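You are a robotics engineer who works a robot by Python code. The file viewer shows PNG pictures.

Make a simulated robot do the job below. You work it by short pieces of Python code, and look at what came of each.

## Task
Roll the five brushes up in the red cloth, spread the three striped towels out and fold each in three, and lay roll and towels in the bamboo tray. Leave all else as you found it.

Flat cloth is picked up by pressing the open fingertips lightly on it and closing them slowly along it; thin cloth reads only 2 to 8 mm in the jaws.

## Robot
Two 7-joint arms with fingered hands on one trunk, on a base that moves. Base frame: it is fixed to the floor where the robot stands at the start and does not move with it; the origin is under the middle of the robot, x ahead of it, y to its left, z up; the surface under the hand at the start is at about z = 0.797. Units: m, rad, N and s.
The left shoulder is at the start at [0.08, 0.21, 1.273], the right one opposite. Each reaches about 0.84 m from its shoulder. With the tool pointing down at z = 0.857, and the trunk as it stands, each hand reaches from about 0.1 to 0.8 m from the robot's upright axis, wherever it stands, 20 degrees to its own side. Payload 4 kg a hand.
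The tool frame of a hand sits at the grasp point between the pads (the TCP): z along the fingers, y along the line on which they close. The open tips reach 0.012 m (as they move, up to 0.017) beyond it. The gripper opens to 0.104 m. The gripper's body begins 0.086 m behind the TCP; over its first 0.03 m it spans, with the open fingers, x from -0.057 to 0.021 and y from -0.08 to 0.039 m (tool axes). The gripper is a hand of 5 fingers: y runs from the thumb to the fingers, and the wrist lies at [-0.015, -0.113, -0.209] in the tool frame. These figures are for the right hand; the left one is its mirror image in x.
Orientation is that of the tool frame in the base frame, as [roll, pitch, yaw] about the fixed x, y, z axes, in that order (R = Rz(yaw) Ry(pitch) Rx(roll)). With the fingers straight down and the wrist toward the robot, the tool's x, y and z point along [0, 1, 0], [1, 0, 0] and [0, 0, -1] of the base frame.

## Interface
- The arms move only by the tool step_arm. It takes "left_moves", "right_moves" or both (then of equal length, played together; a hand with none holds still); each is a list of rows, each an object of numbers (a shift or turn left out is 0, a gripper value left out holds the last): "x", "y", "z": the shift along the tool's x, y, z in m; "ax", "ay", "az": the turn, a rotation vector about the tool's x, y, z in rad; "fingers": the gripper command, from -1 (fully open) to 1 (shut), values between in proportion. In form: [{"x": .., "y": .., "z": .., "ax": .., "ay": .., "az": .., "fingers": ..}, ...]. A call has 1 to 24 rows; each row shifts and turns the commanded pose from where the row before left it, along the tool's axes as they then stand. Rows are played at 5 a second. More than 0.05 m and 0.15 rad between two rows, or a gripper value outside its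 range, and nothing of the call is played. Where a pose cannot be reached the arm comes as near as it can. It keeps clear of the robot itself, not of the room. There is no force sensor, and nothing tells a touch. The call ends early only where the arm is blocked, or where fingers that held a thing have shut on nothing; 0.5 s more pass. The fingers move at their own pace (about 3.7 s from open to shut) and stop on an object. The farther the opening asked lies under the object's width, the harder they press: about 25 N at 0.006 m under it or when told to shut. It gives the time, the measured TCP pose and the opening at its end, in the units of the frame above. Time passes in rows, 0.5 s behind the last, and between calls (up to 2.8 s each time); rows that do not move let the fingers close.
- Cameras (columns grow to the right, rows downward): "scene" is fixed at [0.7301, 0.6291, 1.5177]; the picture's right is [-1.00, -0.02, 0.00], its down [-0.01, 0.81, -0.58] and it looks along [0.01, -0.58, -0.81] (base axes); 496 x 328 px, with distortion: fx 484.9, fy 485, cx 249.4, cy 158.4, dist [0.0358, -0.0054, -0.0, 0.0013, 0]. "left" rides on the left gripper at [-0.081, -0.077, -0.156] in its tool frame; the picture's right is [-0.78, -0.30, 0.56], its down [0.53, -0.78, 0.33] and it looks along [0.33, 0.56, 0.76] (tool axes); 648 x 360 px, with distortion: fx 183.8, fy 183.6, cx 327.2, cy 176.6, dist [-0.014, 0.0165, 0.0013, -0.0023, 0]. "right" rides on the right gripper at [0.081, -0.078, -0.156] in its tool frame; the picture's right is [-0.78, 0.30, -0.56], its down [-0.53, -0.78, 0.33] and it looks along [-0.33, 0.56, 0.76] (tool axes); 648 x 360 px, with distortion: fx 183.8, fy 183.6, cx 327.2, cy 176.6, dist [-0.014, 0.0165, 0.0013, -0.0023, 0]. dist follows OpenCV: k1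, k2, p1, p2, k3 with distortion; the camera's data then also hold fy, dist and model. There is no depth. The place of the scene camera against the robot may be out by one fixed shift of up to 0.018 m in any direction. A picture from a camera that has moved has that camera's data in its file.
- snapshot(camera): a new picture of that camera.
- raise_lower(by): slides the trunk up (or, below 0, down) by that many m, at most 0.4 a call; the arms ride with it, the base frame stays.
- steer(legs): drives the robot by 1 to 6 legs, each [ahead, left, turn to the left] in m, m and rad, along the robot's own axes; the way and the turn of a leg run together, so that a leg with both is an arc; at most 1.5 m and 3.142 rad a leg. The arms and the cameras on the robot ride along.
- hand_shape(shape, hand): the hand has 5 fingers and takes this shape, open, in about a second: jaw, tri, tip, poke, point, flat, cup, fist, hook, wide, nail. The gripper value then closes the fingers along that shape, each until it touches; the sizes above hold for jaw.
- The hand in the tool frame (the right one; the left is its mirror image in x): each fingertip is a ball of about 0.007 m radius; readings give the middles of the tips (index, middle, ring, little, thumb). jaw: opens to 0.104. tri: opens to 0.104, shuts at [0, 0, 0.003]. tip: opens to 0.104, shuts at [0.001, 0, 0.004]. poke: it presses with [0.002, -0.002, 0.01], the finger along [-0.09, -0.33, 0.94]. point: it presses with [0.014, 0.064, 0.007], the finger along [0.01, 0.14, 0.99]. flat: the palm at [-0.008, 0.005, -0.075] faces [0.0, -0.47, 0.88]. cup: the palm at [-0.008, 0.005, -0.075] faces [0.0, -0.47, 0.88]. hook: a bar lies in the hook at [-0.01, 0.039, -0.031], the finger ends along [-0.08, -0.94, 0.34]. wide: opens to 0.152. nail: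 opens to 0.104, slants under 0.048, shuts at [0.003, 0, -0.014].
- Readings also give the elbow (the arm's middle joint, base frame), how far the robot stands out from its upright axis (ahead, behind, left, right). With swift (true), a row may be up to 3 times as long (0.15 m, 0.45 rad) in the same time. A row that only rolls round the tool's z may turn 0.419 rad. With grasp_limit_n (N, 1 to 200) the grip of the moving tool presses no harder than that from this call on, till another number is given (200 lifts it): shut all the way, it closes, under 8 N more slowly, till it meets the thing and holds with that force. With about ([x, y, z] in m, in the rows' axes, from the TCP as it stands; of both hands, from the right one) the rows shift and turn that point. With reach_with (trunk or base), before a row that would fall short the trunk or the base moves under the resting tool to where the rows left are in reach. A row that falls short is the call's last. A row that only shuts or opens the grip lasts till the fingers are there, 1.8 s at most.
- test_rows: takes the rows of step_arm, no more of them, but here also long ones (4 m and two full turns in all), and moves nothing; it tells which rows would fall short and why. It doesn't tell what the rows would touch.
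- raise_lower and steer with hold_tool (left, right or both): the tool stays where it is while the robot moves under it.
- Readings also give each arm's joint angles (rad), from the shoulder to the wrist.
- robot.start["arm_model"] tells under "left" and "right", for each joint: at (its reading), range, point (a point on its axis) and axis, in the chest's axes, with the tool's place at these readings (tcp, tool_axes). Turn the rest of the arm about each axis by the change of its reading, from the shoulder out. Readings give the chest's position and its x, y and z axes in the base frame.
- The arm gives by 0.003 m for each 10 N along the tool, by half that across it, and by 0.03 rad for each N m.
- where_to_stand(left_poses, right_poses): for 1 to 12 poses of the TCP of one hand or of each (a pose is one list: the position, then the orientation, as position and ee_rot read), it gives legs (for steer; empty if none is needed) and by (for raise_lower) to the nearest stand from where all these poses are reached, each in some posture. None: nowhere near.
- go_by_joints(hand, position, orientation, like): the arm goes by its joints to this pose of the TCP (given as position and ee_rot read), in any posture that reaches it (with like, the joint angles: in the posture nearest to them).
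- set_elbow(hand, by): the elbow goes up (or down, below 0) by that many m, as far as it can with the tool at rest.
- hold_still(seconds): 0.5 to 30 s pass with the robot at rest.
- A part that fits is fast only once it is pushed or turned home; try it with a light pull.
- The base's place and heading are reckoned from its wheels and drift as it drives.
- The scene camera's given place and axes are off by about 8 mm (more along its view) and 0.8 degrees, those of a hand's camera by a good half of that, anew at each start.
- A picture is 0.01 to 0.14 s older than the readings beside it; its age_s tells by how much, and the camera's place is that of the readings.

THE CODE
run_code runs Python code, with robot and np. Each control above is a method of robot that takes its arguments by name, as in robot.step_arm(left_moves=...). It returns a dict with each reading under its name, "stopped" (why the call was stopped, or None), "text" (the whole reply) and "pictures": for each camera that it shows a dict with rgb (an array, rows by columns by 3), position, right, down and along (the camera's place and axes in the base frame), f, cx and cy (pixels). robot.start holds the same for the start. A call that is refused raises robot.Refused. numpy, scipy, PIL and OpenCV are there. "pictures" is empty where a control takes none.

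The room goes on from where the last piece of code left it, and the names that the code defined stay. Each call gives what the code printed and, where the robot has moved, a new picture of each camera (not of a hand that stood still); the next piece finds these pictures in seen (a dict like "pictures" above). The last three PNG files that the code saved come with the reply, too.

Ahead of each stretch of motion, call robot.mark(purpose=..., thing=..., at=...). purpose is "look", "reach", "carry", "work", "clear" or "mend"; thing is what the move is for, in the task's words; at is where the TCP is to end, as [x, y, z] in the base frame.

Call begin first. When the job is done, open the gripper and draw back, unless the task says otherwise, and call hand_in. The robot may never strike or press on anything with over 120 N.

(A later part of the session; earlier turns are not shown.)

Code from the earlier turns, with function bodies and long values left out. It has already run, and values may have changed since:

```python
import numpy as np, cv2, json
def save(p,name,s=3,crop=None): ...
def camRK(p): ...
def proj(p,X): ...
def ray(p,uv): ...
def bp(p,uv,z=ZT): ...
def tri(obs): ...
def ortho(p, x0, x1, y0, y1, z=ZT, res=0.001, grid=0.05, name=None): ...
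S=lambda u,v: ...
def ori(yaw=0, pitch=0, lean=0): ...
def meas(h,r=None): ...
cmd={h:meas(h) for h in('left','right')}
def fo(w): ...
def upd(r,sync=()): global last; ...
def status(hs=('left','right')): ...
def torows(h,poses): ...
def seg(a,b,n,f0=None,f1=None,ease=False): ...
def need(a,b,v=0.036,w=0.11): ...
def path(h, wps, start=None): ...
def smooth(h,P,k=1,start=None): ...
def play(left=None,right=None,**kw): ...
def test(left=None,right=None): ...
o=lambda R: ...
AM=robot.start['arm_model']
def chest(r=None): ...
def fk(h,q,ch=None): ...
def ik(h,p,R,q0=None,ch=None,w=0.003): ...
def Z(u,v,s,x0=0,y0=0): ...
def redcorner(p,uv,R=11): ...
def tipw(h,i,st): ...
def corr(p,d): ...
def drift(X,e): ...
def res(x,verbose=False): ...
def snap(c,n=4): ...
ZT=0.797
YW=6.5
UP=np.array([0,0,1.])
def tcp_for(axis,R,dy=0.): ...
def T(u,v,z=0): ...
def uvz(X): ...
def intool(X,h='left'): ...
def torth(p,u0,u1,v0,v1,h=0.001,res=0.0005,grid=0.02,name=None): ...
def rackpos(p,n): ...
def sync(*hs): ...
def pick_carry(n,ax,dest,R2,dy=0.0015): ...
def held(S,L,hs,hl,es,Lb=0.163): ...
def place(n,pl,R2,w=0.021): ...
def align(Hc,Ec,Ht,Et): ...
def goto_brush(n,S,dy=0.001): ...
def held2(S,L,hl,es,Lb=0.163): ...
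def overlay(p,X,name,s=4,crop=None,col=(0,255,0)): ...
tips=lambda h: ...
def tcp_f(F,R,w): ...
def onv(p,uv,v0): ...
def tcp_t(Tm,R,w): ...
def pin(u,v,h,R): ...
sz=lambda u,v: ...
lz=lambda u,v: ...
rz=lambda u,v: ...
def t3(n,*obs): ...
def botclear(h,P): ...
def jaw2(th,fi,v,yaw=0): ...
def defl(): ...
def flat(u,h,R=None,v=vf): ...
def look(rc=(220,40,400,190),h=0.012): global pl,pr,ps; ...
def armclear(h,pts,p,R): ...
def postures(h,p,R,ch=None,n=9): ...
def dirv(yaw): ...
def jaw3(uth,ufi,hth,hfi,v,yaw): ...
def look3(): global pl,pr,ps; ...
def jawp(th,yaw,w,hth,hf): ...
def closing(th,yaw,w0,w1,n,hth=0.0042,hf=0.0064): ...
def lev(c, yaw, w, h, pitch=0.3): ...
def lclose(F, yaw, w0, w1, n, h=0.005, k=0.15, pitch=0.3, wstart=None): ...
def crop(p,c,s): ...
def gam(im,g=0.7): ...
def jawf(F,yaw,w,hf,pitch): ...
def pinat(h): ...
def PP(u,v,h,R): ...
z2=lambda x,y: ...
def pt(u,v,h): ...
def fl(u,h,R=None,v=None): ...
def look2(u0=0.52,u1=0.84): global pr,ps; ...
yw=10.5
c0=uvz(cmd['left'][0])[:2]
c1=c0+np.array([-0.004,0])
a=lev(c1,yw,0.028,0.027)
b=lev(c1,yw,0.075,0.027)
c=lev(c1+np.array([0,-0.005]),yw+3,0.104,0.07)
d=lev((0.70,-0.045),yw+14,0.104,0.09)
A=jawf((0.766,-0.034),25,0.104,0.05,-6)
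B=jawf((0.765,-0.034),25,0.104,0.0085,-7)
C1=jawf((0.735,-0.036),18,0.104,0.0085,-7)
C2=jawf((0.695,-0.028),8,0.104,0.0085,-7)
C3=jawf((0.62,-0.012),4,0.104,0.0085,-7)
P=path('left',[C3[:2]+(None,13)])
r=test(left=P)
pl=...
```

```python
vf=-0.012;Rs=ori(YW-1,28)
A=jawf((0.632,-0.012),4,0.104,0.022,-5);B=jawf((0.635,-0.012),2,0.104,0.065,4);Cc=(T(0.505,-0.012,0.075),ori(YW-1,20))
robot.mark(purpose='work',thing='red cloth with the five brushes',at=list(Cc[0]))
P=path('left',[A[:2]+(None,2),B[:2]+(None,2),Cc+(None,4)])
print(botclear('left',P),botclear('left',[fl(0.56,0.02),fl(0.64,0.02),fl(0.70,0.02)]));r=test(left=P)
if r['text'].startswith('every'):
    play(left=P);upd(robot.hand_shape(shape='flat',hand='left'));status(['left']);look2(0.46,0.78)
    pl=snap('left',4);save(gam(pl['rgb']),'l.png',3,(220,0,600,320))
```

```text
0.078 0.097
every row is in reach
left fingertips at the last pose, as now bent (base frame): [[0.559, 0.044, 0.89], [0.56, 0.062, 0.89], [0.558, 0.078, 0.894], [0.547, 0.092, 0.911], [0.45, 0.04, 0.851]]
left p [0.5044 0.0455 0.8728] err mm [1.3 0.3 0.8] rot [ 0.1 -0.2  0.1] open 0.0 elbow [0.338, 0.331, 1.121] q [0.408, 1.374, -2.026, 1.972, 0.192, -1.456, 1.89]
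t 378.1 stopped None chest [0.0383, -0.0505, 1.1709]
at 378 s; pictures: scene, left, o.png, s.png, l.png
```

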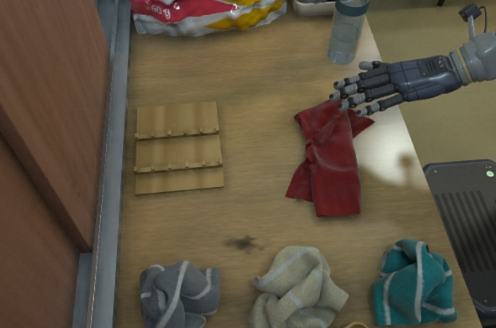

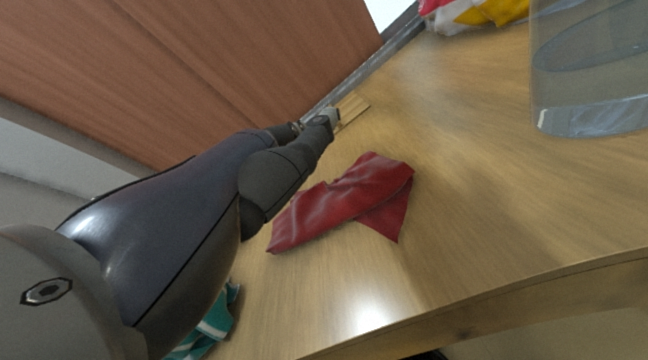

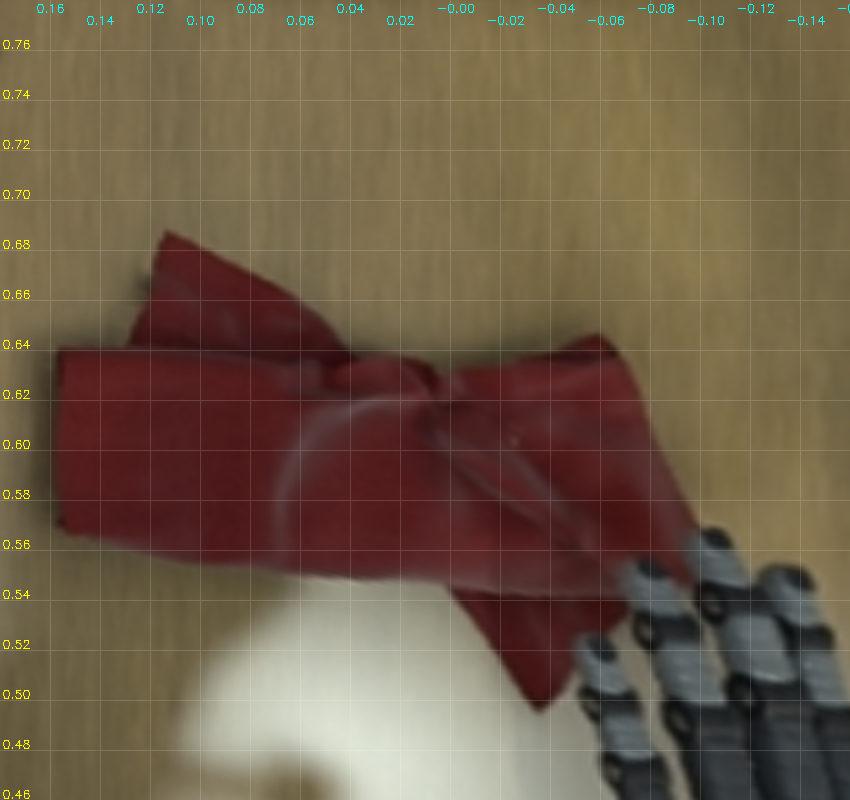

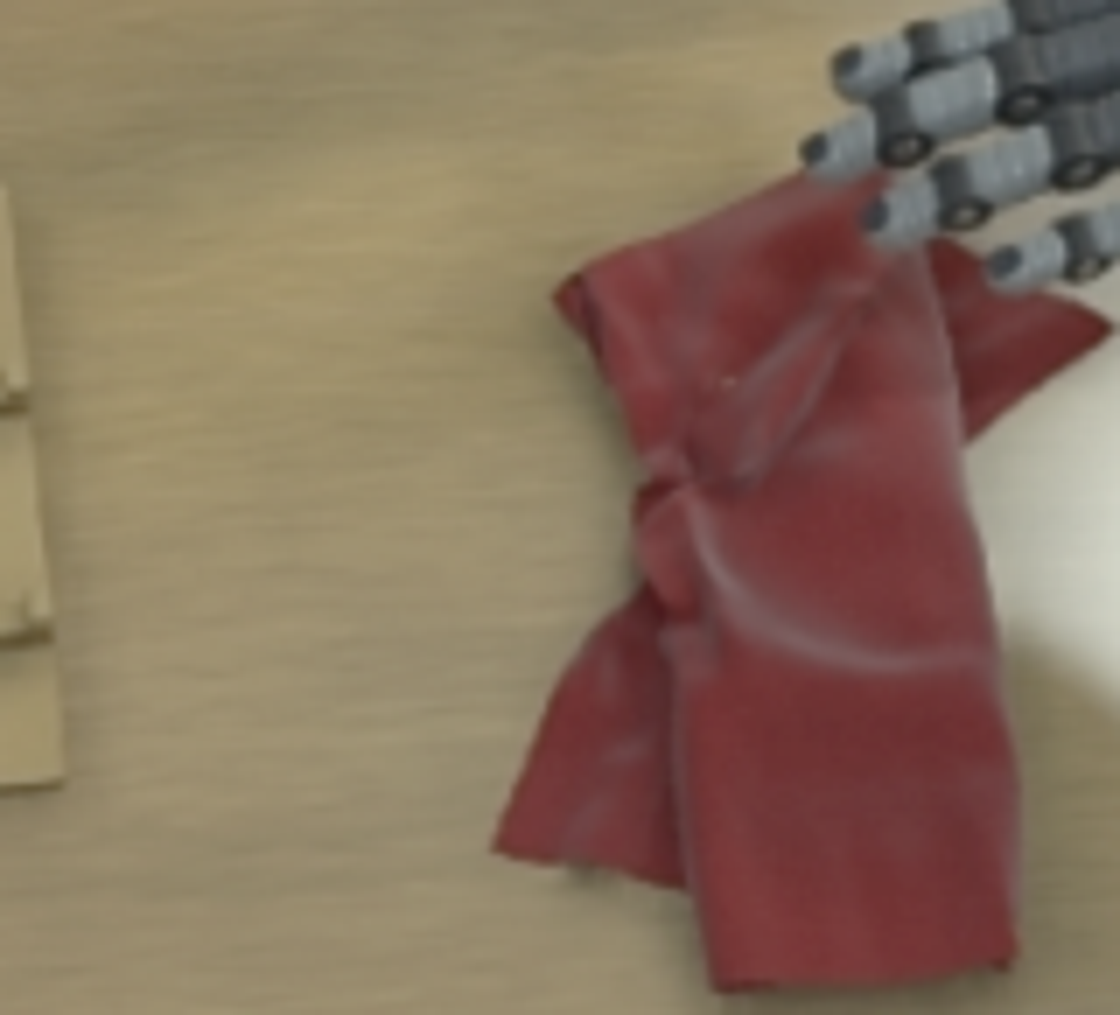

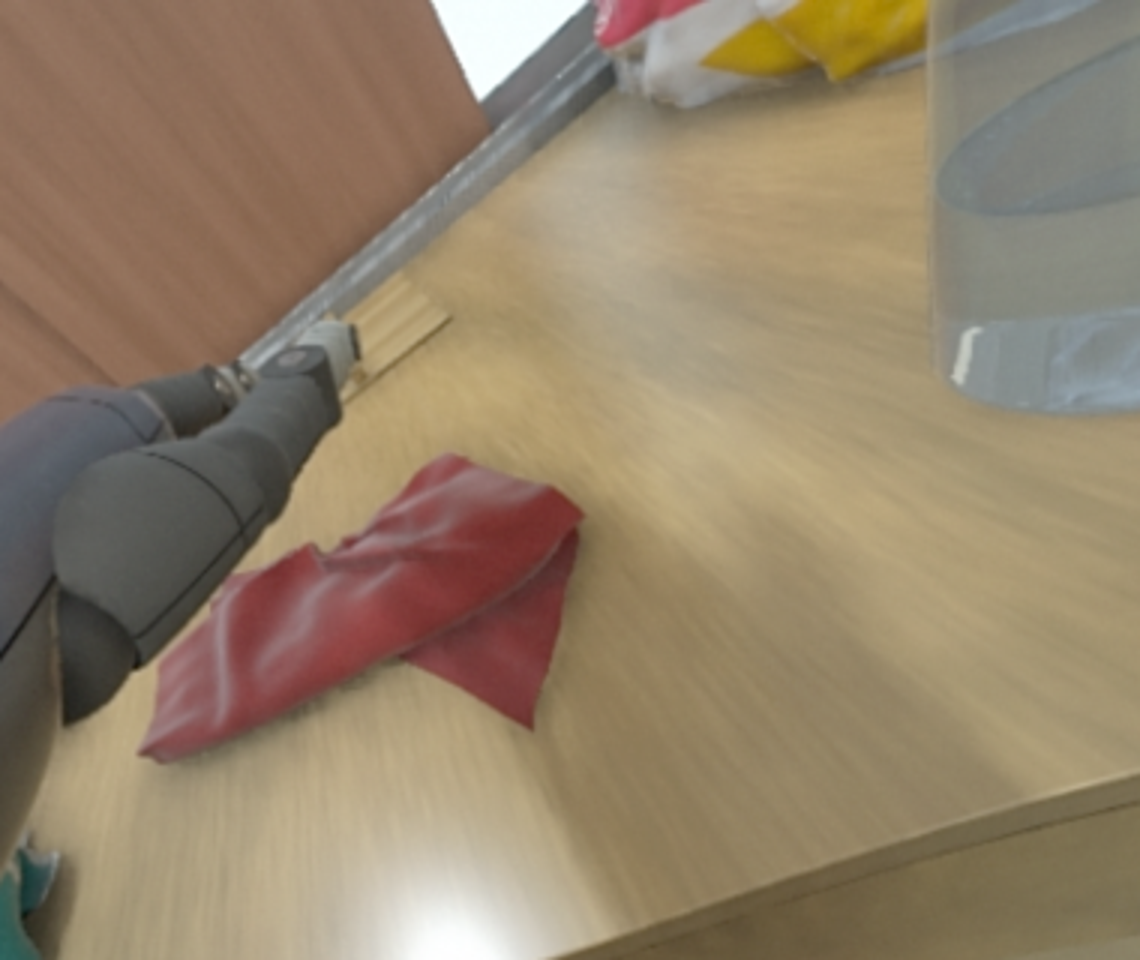

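```python
yw=-3;C=np.array([0.587,-0.017])
G=lev(C,yw,0.104,0.009,-0.3)
robot.mark(purpose='mend',thing='roll of brushes',at=list(G[0]))
upd(robot.hand_shape(shape='jaw',hand='left'))
a=lev(C,yw,0.104,0.055);b=lev(C,yw,0.104,0.03)
P=path('left',[(a[0],a[1],0.104,4),(b[0],b[1],0.104,2)])
print(botclear('left',P));r=test(left=P)
play(left=P);status(['left']);print([uvz(t).round(4) for t in tips('left')]);look2(0.46,0.78)
pl=snap('left',3);torth(pl,0.48,0.76,-0.16,0.18,0.012,0.0004,0.02,'l.png')
print([ (j['range']) for j in AM['left']['joints']] if 'joints' in AM['left'] else AM['left'])
```

```text
0.086
every row is in reach
left fingertips at the last pose, as now bent (base frame): [[0.647, 0.047, 0.83], [0.646, 0.064, 0.828], [0.646, 0.081, 0.832], [0.644, 0.098, 0.853], [0.531, 0.039, 0.829]]
left p [0.5866 0.0496 0.8319] err mm [1.5 0.  1.1] rot [-0.  -0.2 -0. ] open 0.099 elbow [0.349, 0.318, 1.134] q [0.347, 1.431, -1.887, 1.491, 0.764, -1.045, 1.422]
t 380.8 stopped None chest [0.0387, -0.0504, 1.17]
[array([ 0.6465, -0.026 ,  0.0327]), array([ 0.6483, -0.0087,  0.0316]), array([0.6488, 0.0083, 0.0346]), array([0.6487, 0.0226, 0.0555]), array([ 0.5281, -0.015 ,  0.0329])]
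{'at': [1.39975, 0.72065, -1.1671, 2.26422, 0.71175, -1.71514, 0.32306], 'range': [[-1.8675, 1.8675], [-1.15192, 2.16421], [-2.56563, 2.56563], [0.03491, 2.56563], [-2.86234, 2.86234], [-2.00713, 2.00713], [-3.00197, 3.00197]], 'point': [[0.0774, 0.2089, 0.0704], [0.0776, 0.2089, 0.0004], [0.0878, 0.2675, -0.0671], [0.0926, 0.4015, -0.23], [0.1422, 0.3597, -0.1565], [0.2773, 0.2959, -0.0176], [0.3196, 0.296, -0.0734]], 'axis': [[-0.0019, -0.0008, 1.0], [0.9854, -0.1702, 0.0017], [-0.1137, -0.6508, 0.7507], [0.2707, -0.7473, -0.6069], [-0.6625, 0.3128, -0.6807], [-0.2512, -0.9488, -0.1915], [-0.6031, -0.0013, 0.7977]], 'slides': [False, False, False, False, False, False, False], 'tcp': [0.3912, 0.2812, -0.2266], 'tool_axes': [[-0.0022, 1.0, 0.0], [1.0, 0.0022, 0.0016], [0.0016, 0.0, -1.0]]}
at 381 s; pictures: scene, left, o.png, s.png, l.png
```

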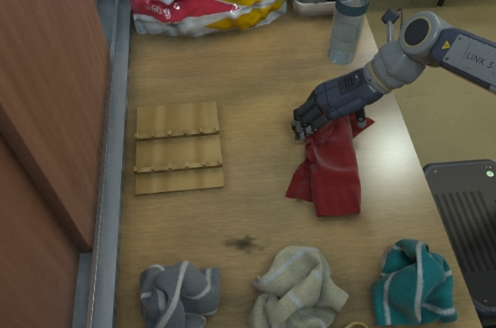

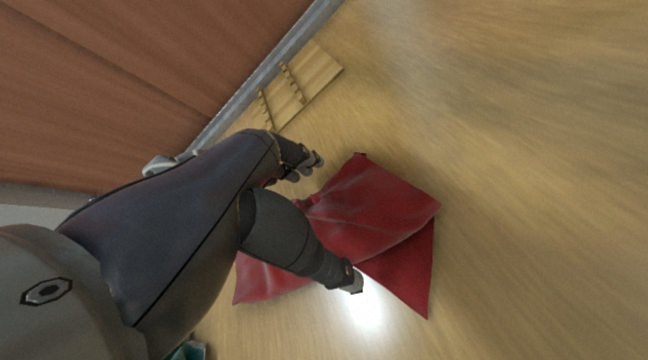

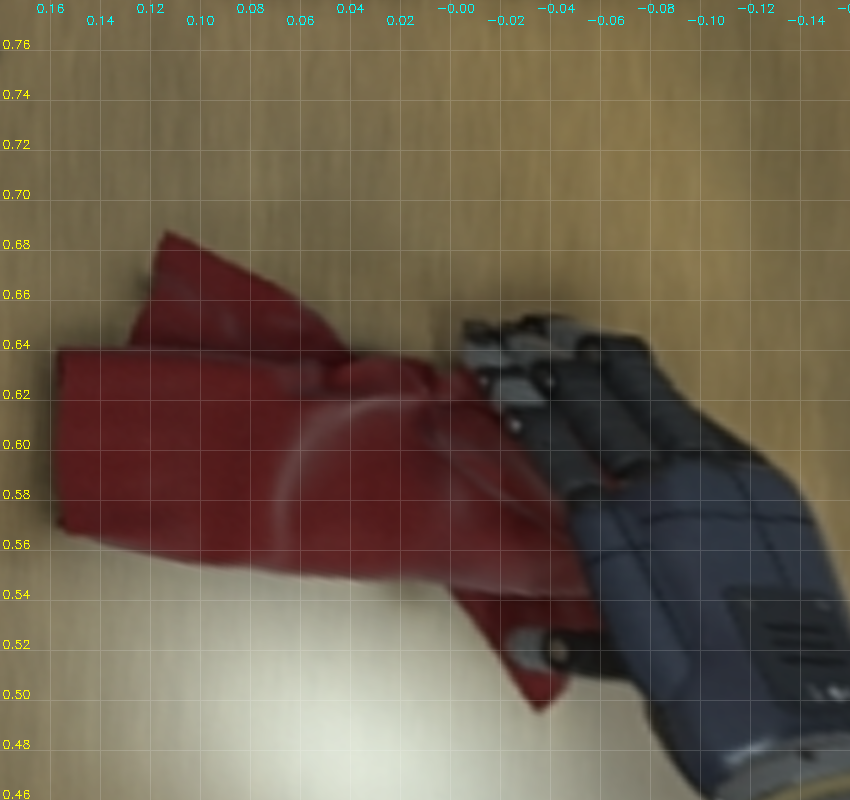

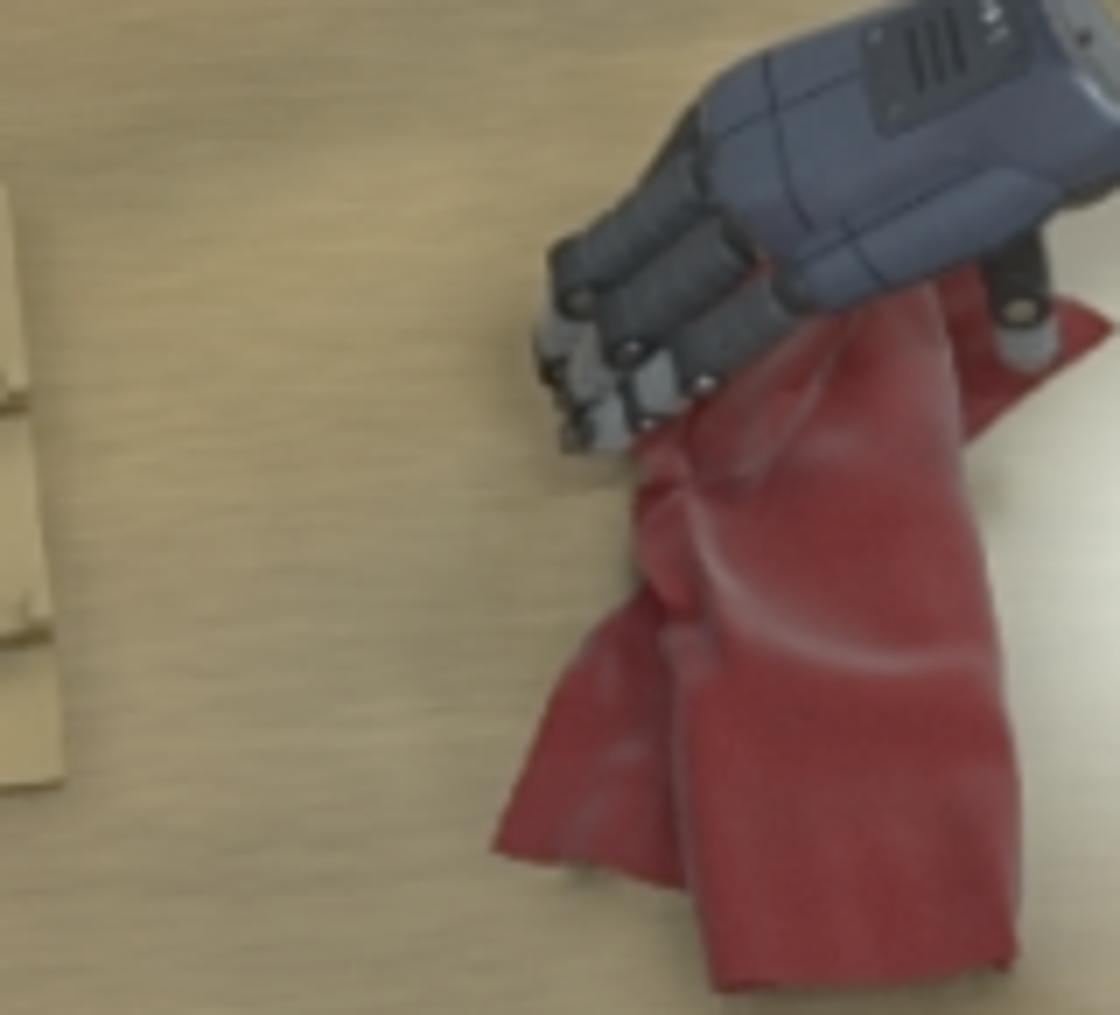

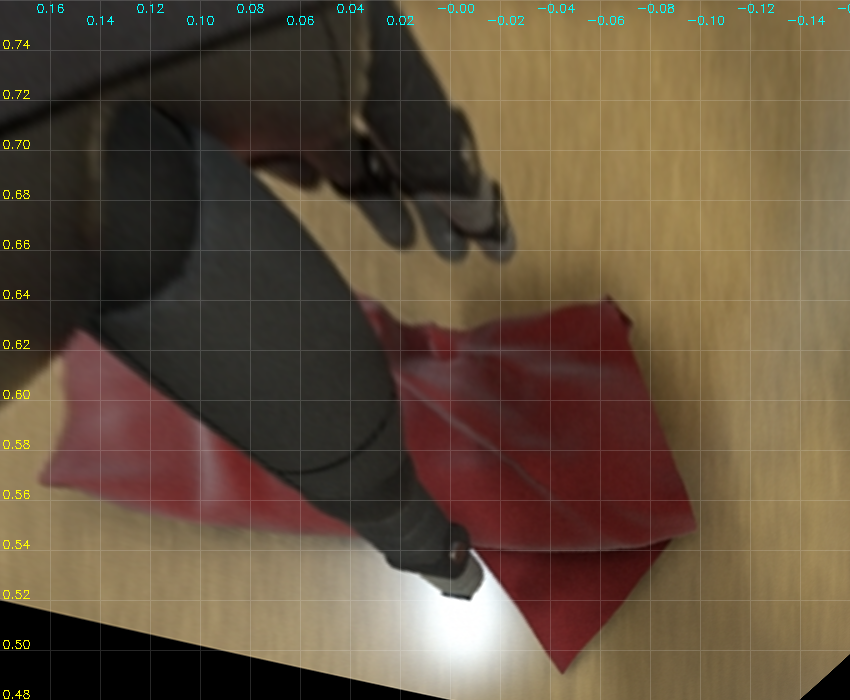

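```python
C=np.array([0.588,-0.023])
F=C+dirv(yw)*(0.104+0.0146)/2
G=lev(C,yw,0.104,0.008,-0.3)
P=path('left',[(G[0],G[1],0.104,3)])+lclose(F,yw,0.104,0.010,18,h=0.0075,k=0.36,pitch=-0.1)
P+=[P[-1]]*3
robot.mark(purpose='mend',thing='roll of brushes',at=list(P[-1][0]))
play(left=P,grasp_limit_n=9);status(['left']);print([uvz(t).round(4) for t in tips('left')]);look2(0.46,0.78)
pl=snap('left',3); save(gam(pl['rgb']),'l.png',3,(220,40,600,360))
```

```text
left p [0.575  0.0427 0.8101] err mm [ 1.3 -0.2  1.8] rot [ 0.2 -0.  -0. ] open 0.0249 elbow [0.35, 0.312, 1.122] q [0.33, 1.386, -1.916, 1.487, 0.714, -1.045, 1.47]
t 387.8 stopped None chest [0.0385, -0.0506, 1.1704]
[array([ 0.5952, -0.0284,  0.0103]), array([ 0.597 , -0.0121,  0.009 ]), array([0.6029, 0.0034, 0.0128]), array([0.5983, 0.0191, 0.0247]), array([ 0.5586, -0.0223,  0.0098])]
at 389 s; pictures: scene, left, o.png, s.png, l.png
```

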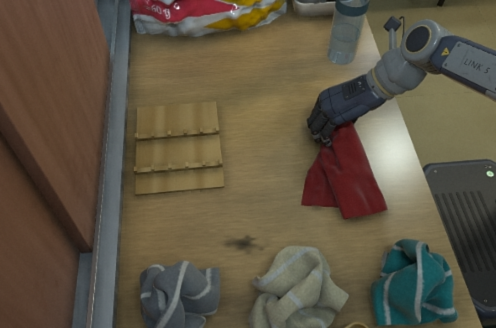

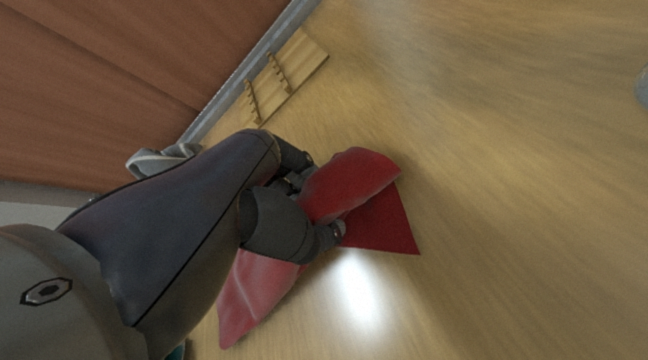

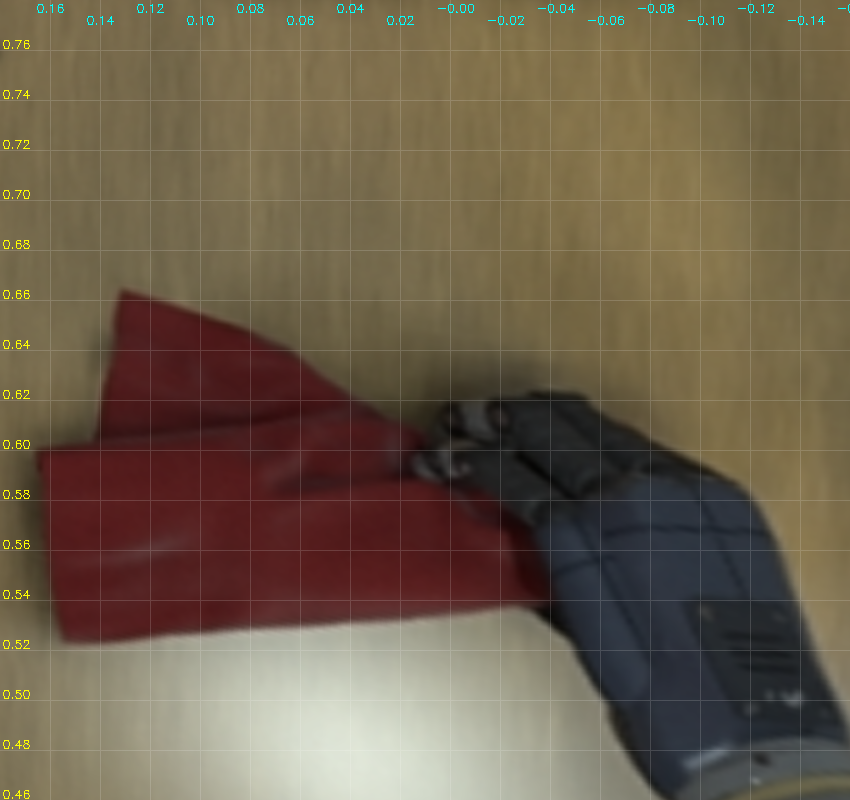

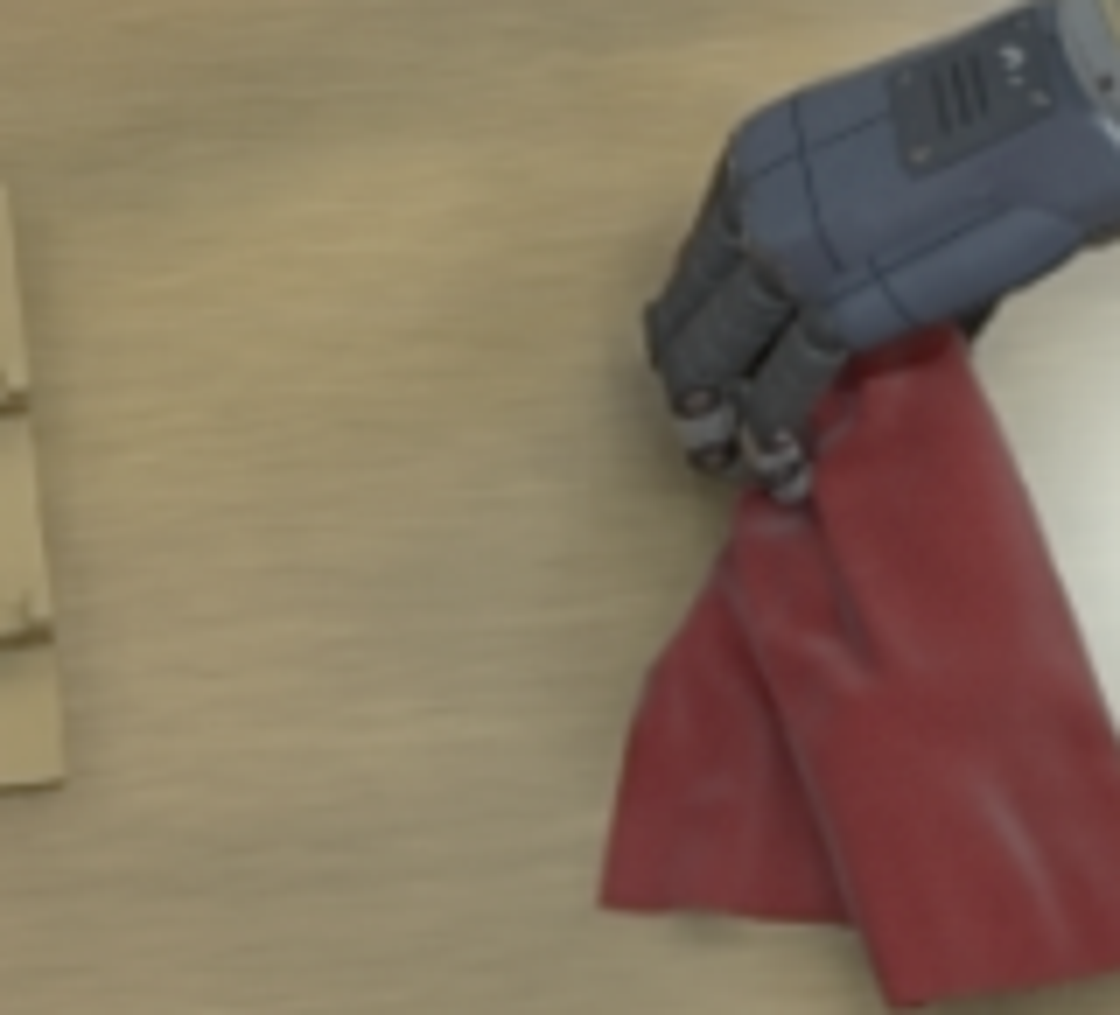

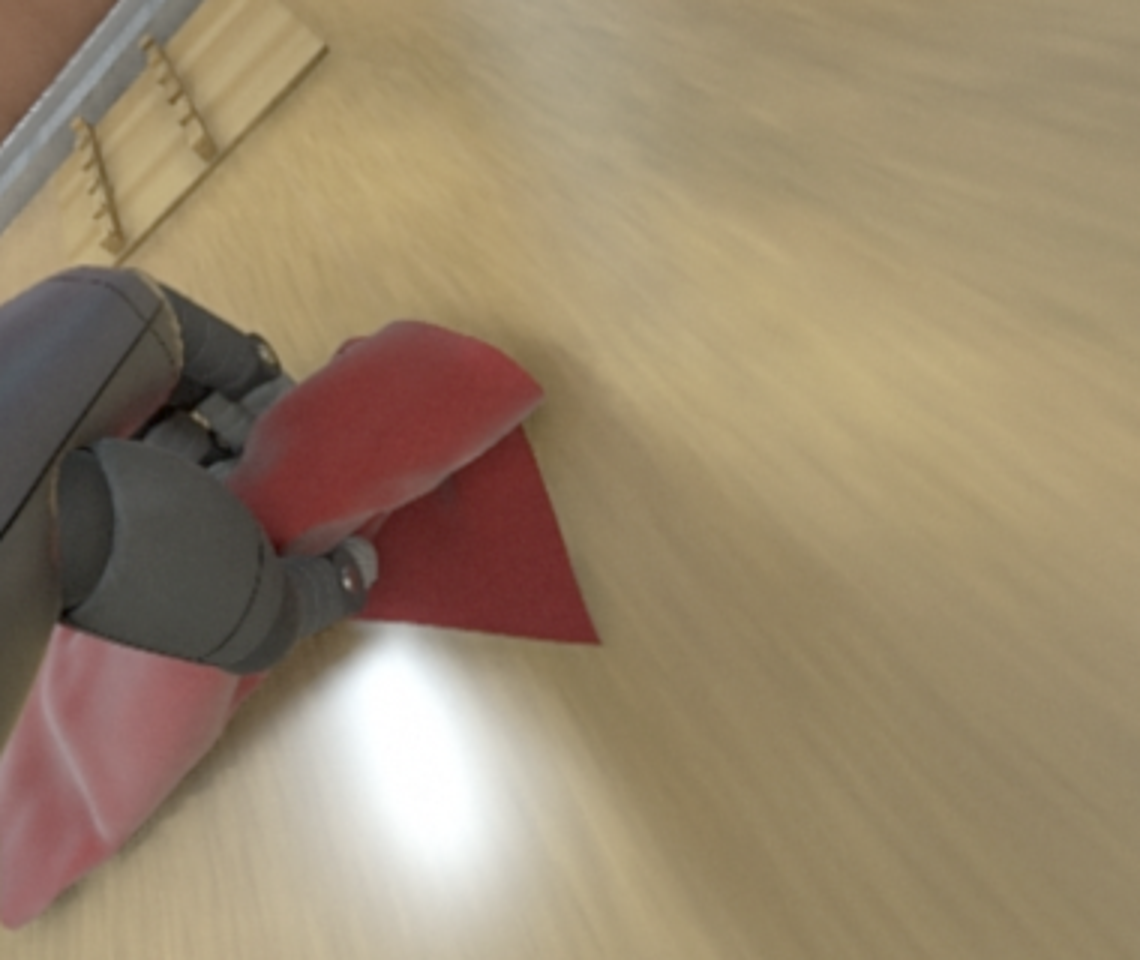

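```python
g=cmd['left'];pc=uvz(g[0])
tgt=T(pc[0]+0.02,pc[1]+0.01,pc[2]+0.05)
robot.mark(purpose='mend',thing='roll of brushes',at=list(tgt))
P=path('left',[(g[0]+UP*0.015,g[1],None,3),(tgt,g[1],None,5)])
play(left=P);status(['left']);print([uvz(t).round(4) for t in tips('left')])
ps=snap('scene',4);pr=snap('right',4);pl=snap('left',3)
save(gam(ps['rgb']),'s.png',7,(260,60,420,230));save(gam(pl['rgb']),'l.png',3,(180,40,560,360)); save(gam(pr['rgb']),'r.png',8,(250,50,380,170))
```

```text
left p [0.5942 0.0557 0.8597] err mm [1.8 0.6 1.4] rot [ 0.2 -0.1 -0. ] open 0.0174 elbow [0.348, 0.323, 1.151] q [0.363, 1.485, -1.841, 1.492, 0.852, -1.066, 1.354]
t 391.6 stopped None chest [0.0388, -0.0504, 1.1709]
[array([ 0.6092, -0.0172,  0.0596]), array([ 0.6133, -0.0021,  0.0588]), array([0.6169, 0.015 , 0.0625]), array([0.6127, 0.0304, 0.0746]), array([ 0.5871, -0.0118,  0.0619])]
at 393 s; pictures: scene, left, s.png, l.png, r.png
```

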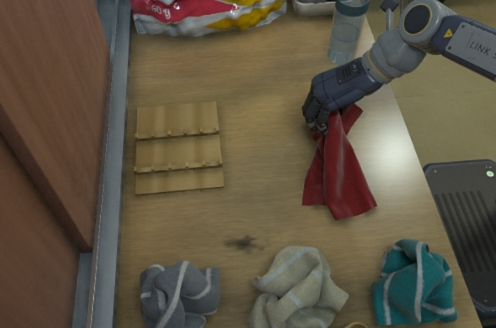

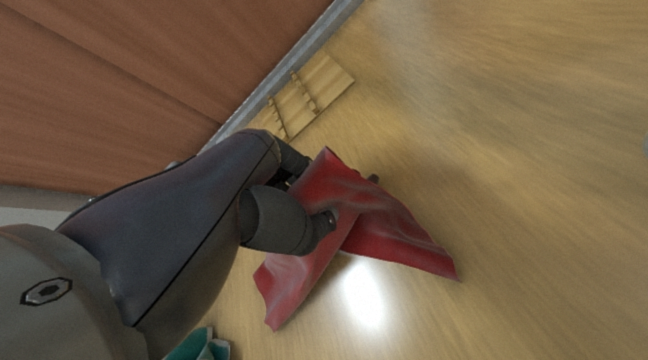

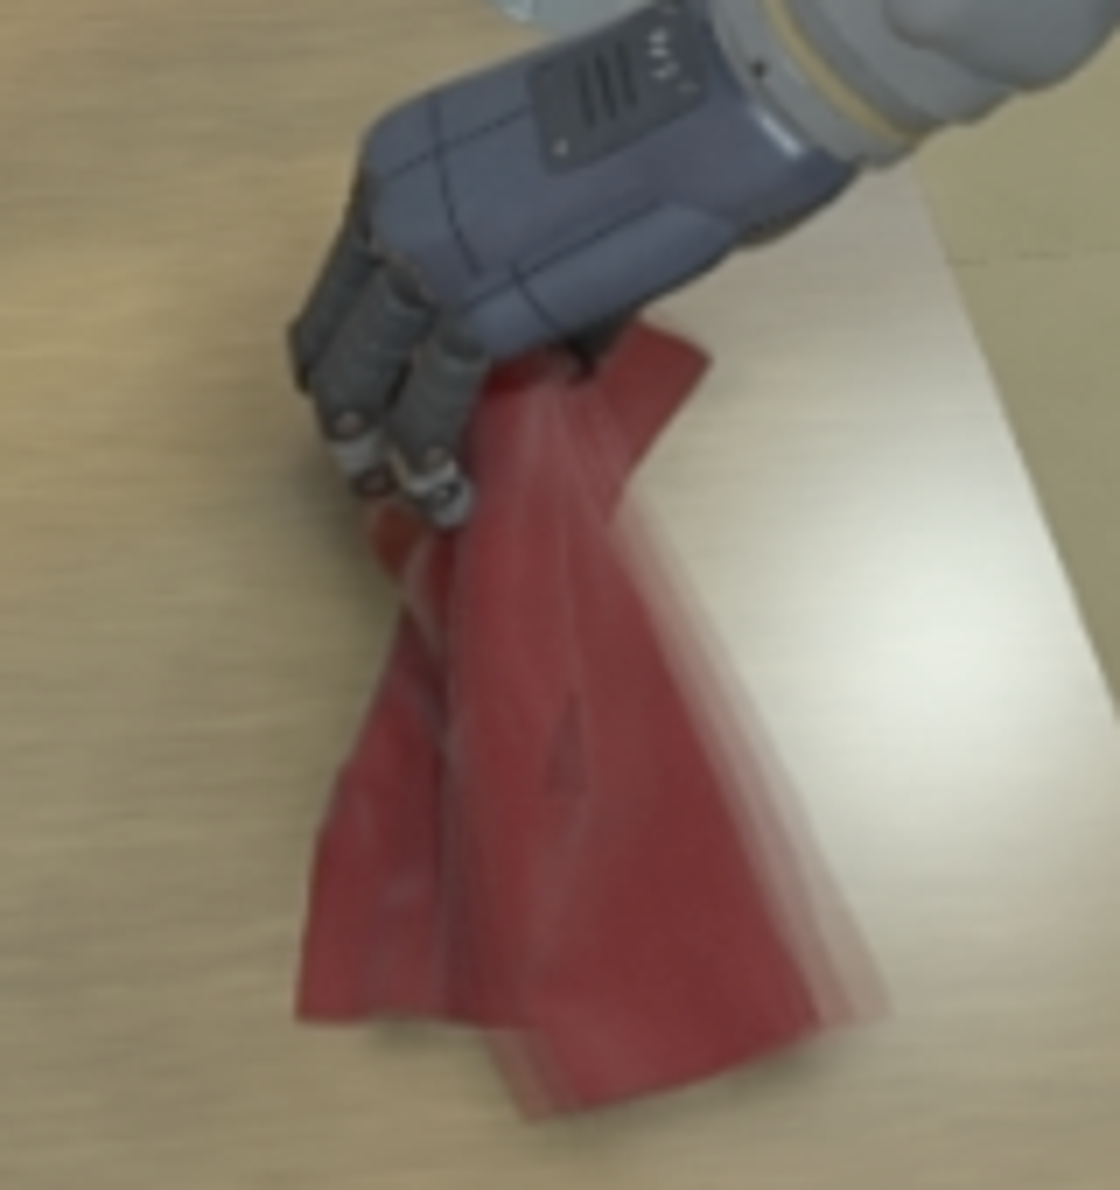

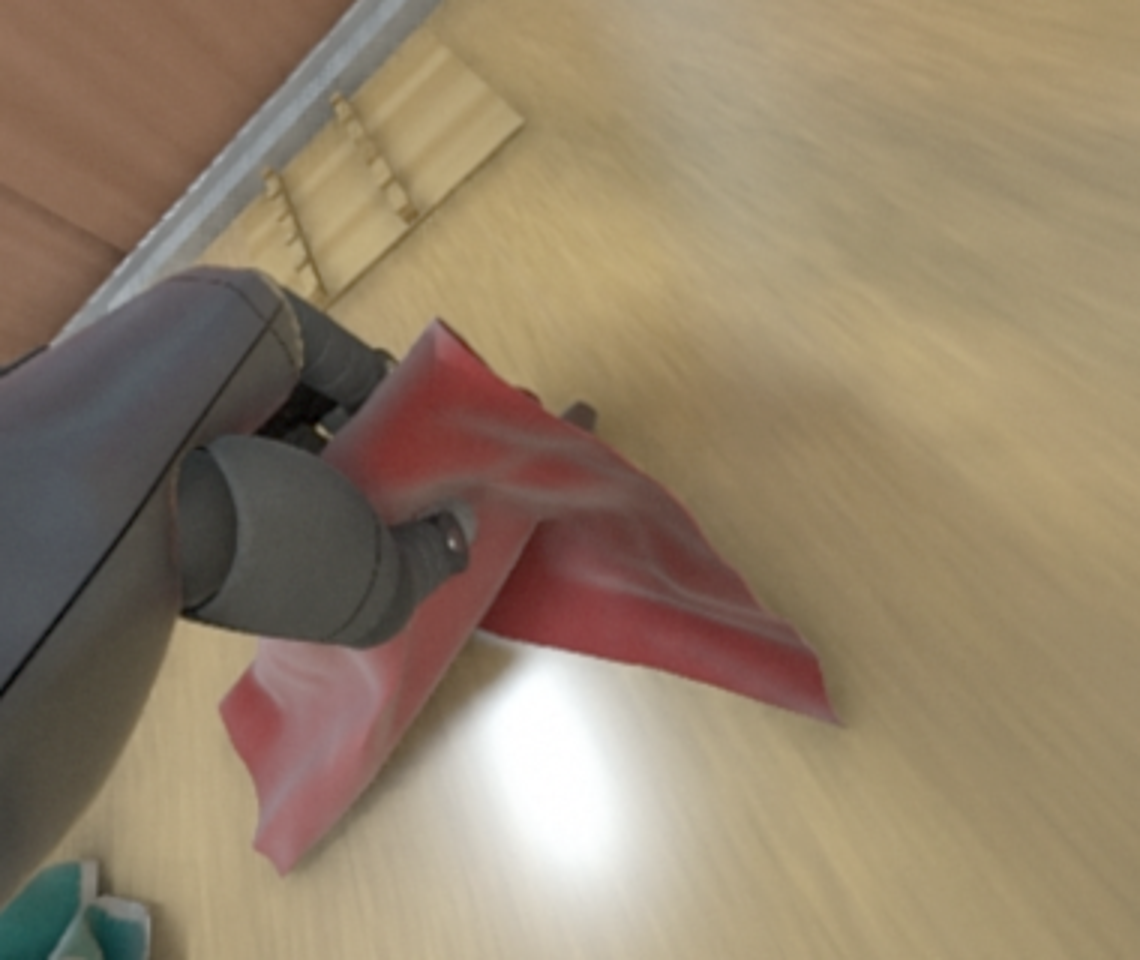

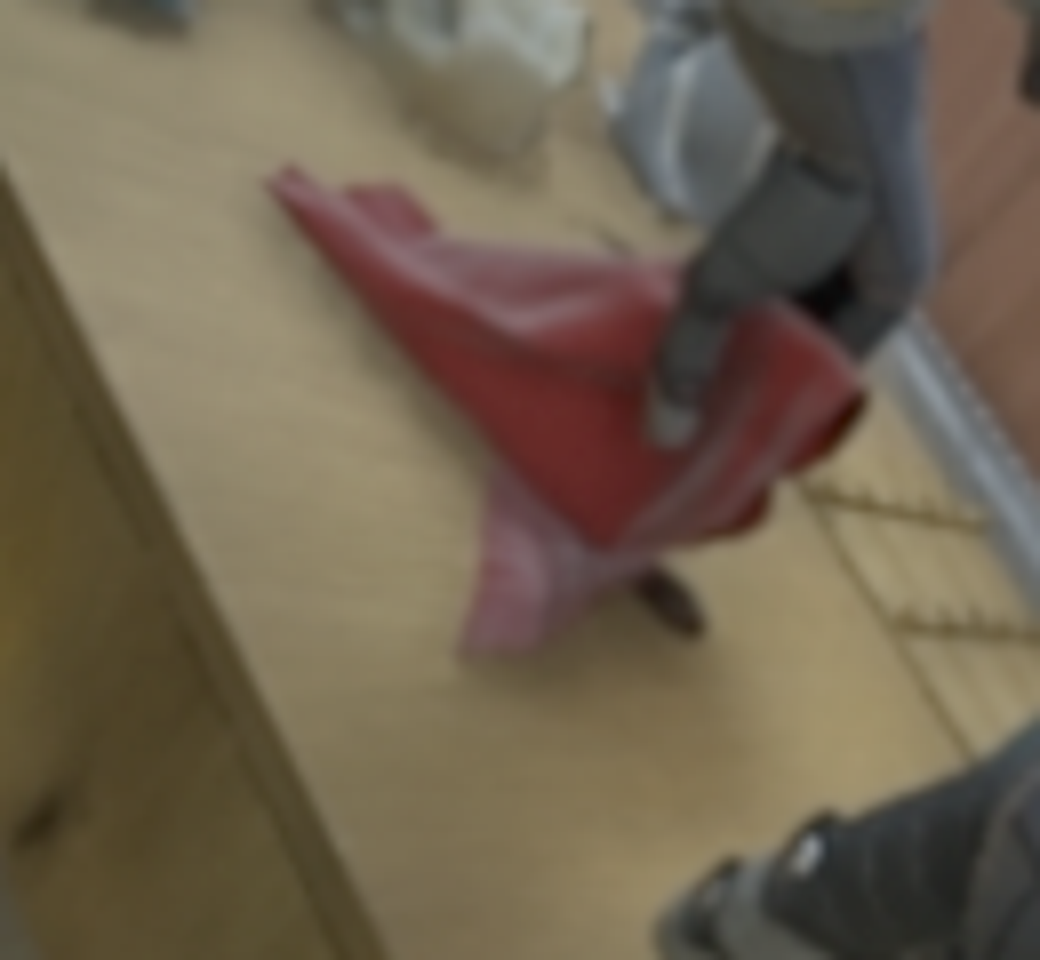

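```python
ps=snap('scene',4);pr=snap('right',4);pl=snap('left',3)
save(gam(ps['rgb']),'s.png',7,(260,60,420,230));save(gam(pl['rgb']),'l.png',3,(180,40,560,360)); save(gam(pr['rgb']),'r.png',8,(250,50,380,170))
```

```text
at 393 s; pictures: s.png, l.png, r.png
```

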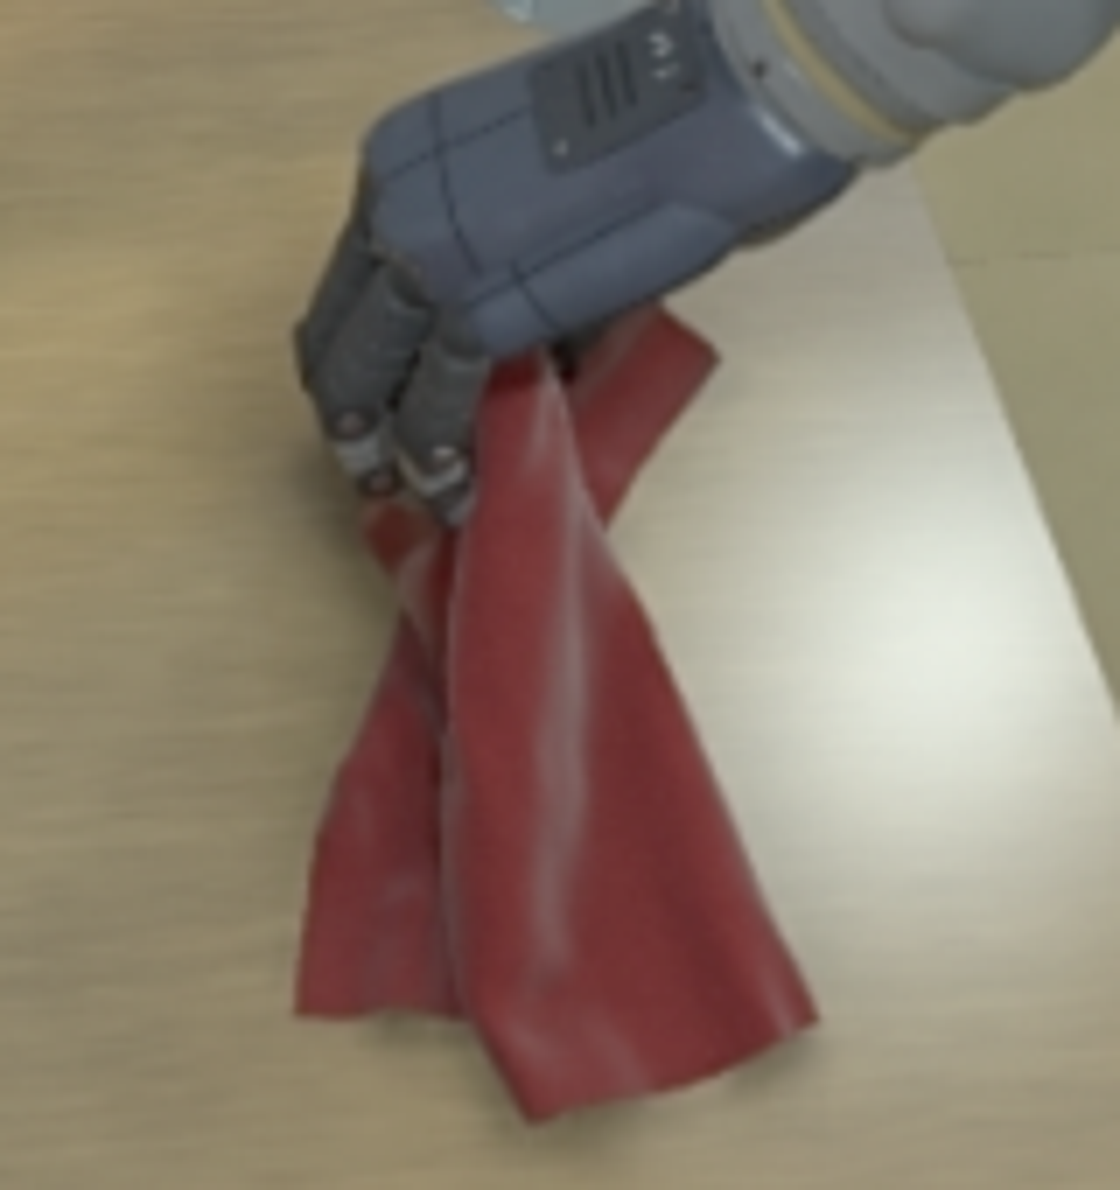

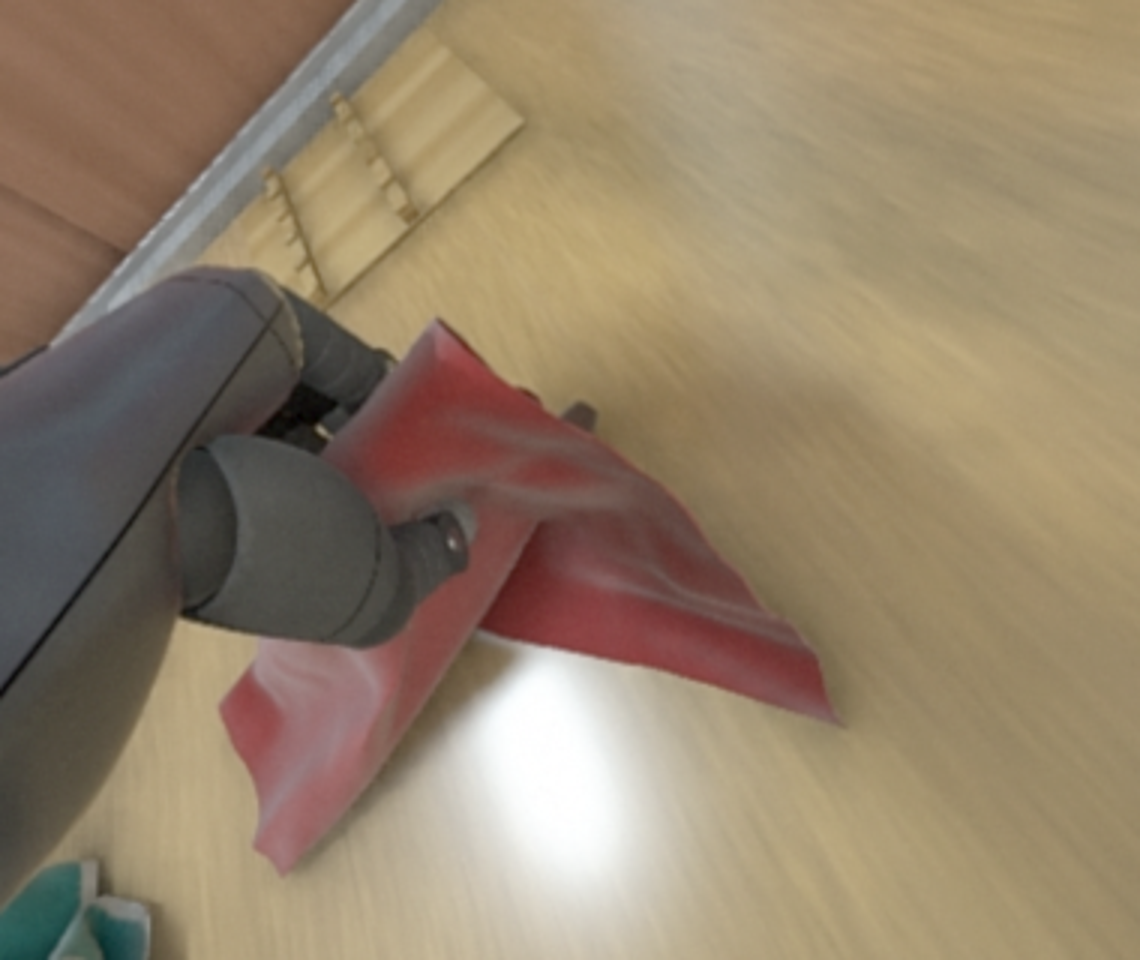

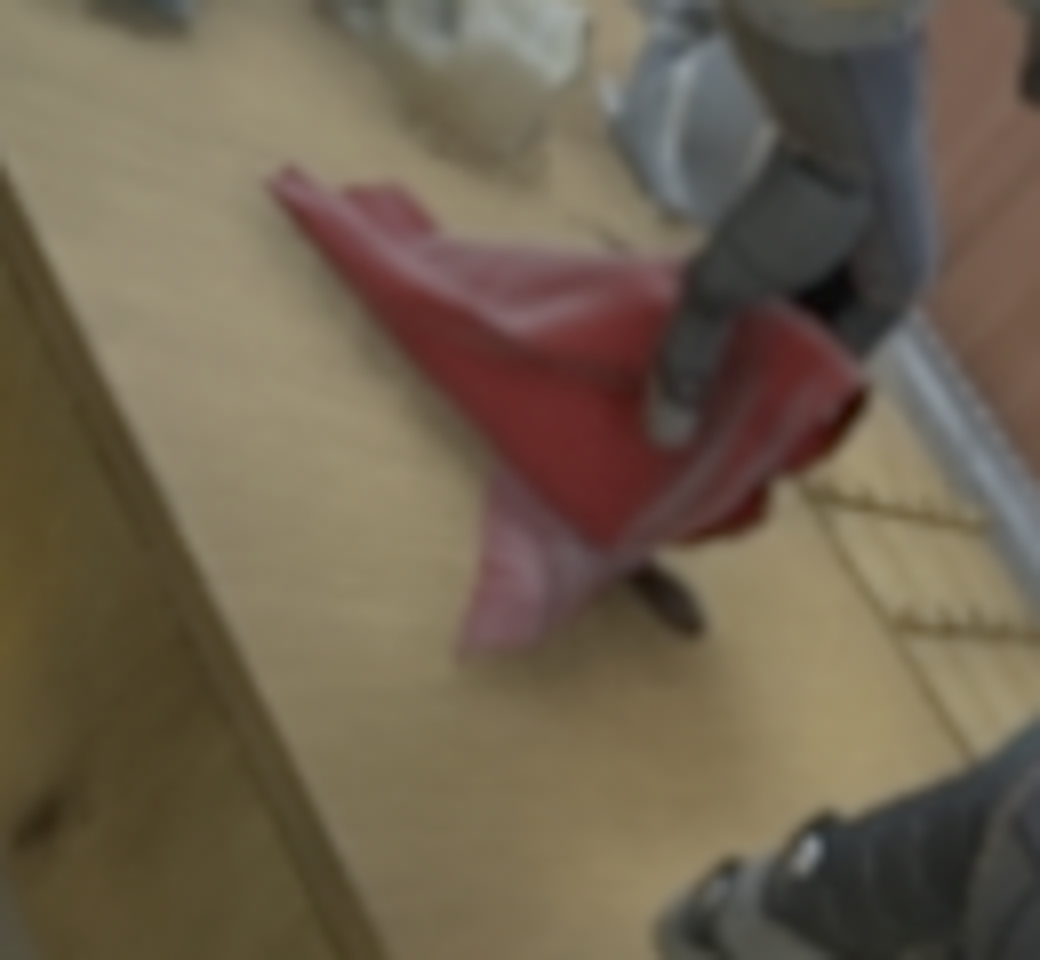

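```python
Lc=lambda x,y:(pl,(180+x/3-0.33,40+y/3-0.33));Rc=lambda x,y:(pr,(250+x/8-0.44,50+y/8-0.44));Sc=lambda x,y:(ps,(260+x/7-0.43,60+y/7-0.43))
t3('head tip',Lc(590,403),Rc(702,634))
t3('top right',Lc(438,320),Rc(862,383))
t3('hem corner',Lc(840,724),Rc(460,657),Sc(720,357))
t3('left rear',Lc(284,875),Rc(268,183),Sc(820,1020))
t3('fold end',Lc(540,520),Rc(606,547))
t3('small',Lc(528,392),Rc(765,515))
print(uvz(bp(ps,Sc(535,1120)[1],ZT+0.005)),uvz(bp(ps,Sc(297,1015)[1],ZT+0.002)))
```

```text
head tip [ 0.6231 -0.0619  0.0149] [0.0009, 0.0009]
top right [ 0.5997 -0.055   0.1227] [0.0023, 0.0023]
hem corner [ 0.5076 -0.0698  0.0038] [0.0005, 0.0002, 0.0005]
left rear [0.5323 0.1419 0.0055] [0.001, 0.0004, 0.0013]
fold end [ 0.5958 -0.0238  0.014 ] [0.0002, 0.0002]
small [ 0.6107 -0.0538  0.066 ] [0.0005, 0.0005]
[0.6078 0.1622 0.005 ] [0.659  0.1271 0.002 ]
at 393 s; pictures: none, as the robot has not moved
```

```python
g=cmd['left'];pc=uvz(g[0]);print(pc)
c2=(0.592,-0.026)
a=lev(c2,yw,0.02,0.024,-0.1);b=lev(c2,yw,0.08,0.024,-0.1);c=lev((0.592,-0.02),yw,0.104,0.07);d=lev((0.57,0.0),yw,0.104,0.13,8)
robot.mark(purpose='mend',thing='roll of brushes',at=list(d[0]))
P=path('left',[(a[0],a[1],None,6),(b[0],b[1],0.08,10),(c[0],c[1],0.104,4),(d[0],d[1],None,3)])
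play(left=P);status(['left'])
def look5(u0=0.46,u1=0.78,v0=-0.14,v1=0.20,h=0.01):
    global ps,pl
    ps=snap('scene',4);pl=snap('left',3)
    torth(ps,u0,u1,v0,v1,h,0.0004,0.02,'o.png');torth(pl,u0,u1,v0,v1,h,0.0004,0.02,'l.png');save(gam(ps['rgb']),'s.png',7,(260,75,420,235))
look5()
```

```text
[ 0.5949 -0.0123  0.0613]
left p [0.5684 0.0646 0.9315] err mm [2.6 0.1 0.7] rot [ 0.  -0.1 -0. ] open 0.1038 elbow [0.33, 0.35, 1.19] q [0.469, 1.621, -1.785, 1.77, 0.768, -1.178, 1.497]
t 398.5 stopped None chest [0.0387, -0.0505, 1.1702]
at 398 s; pictures: scene, left, o.png, l.png, s.png
```

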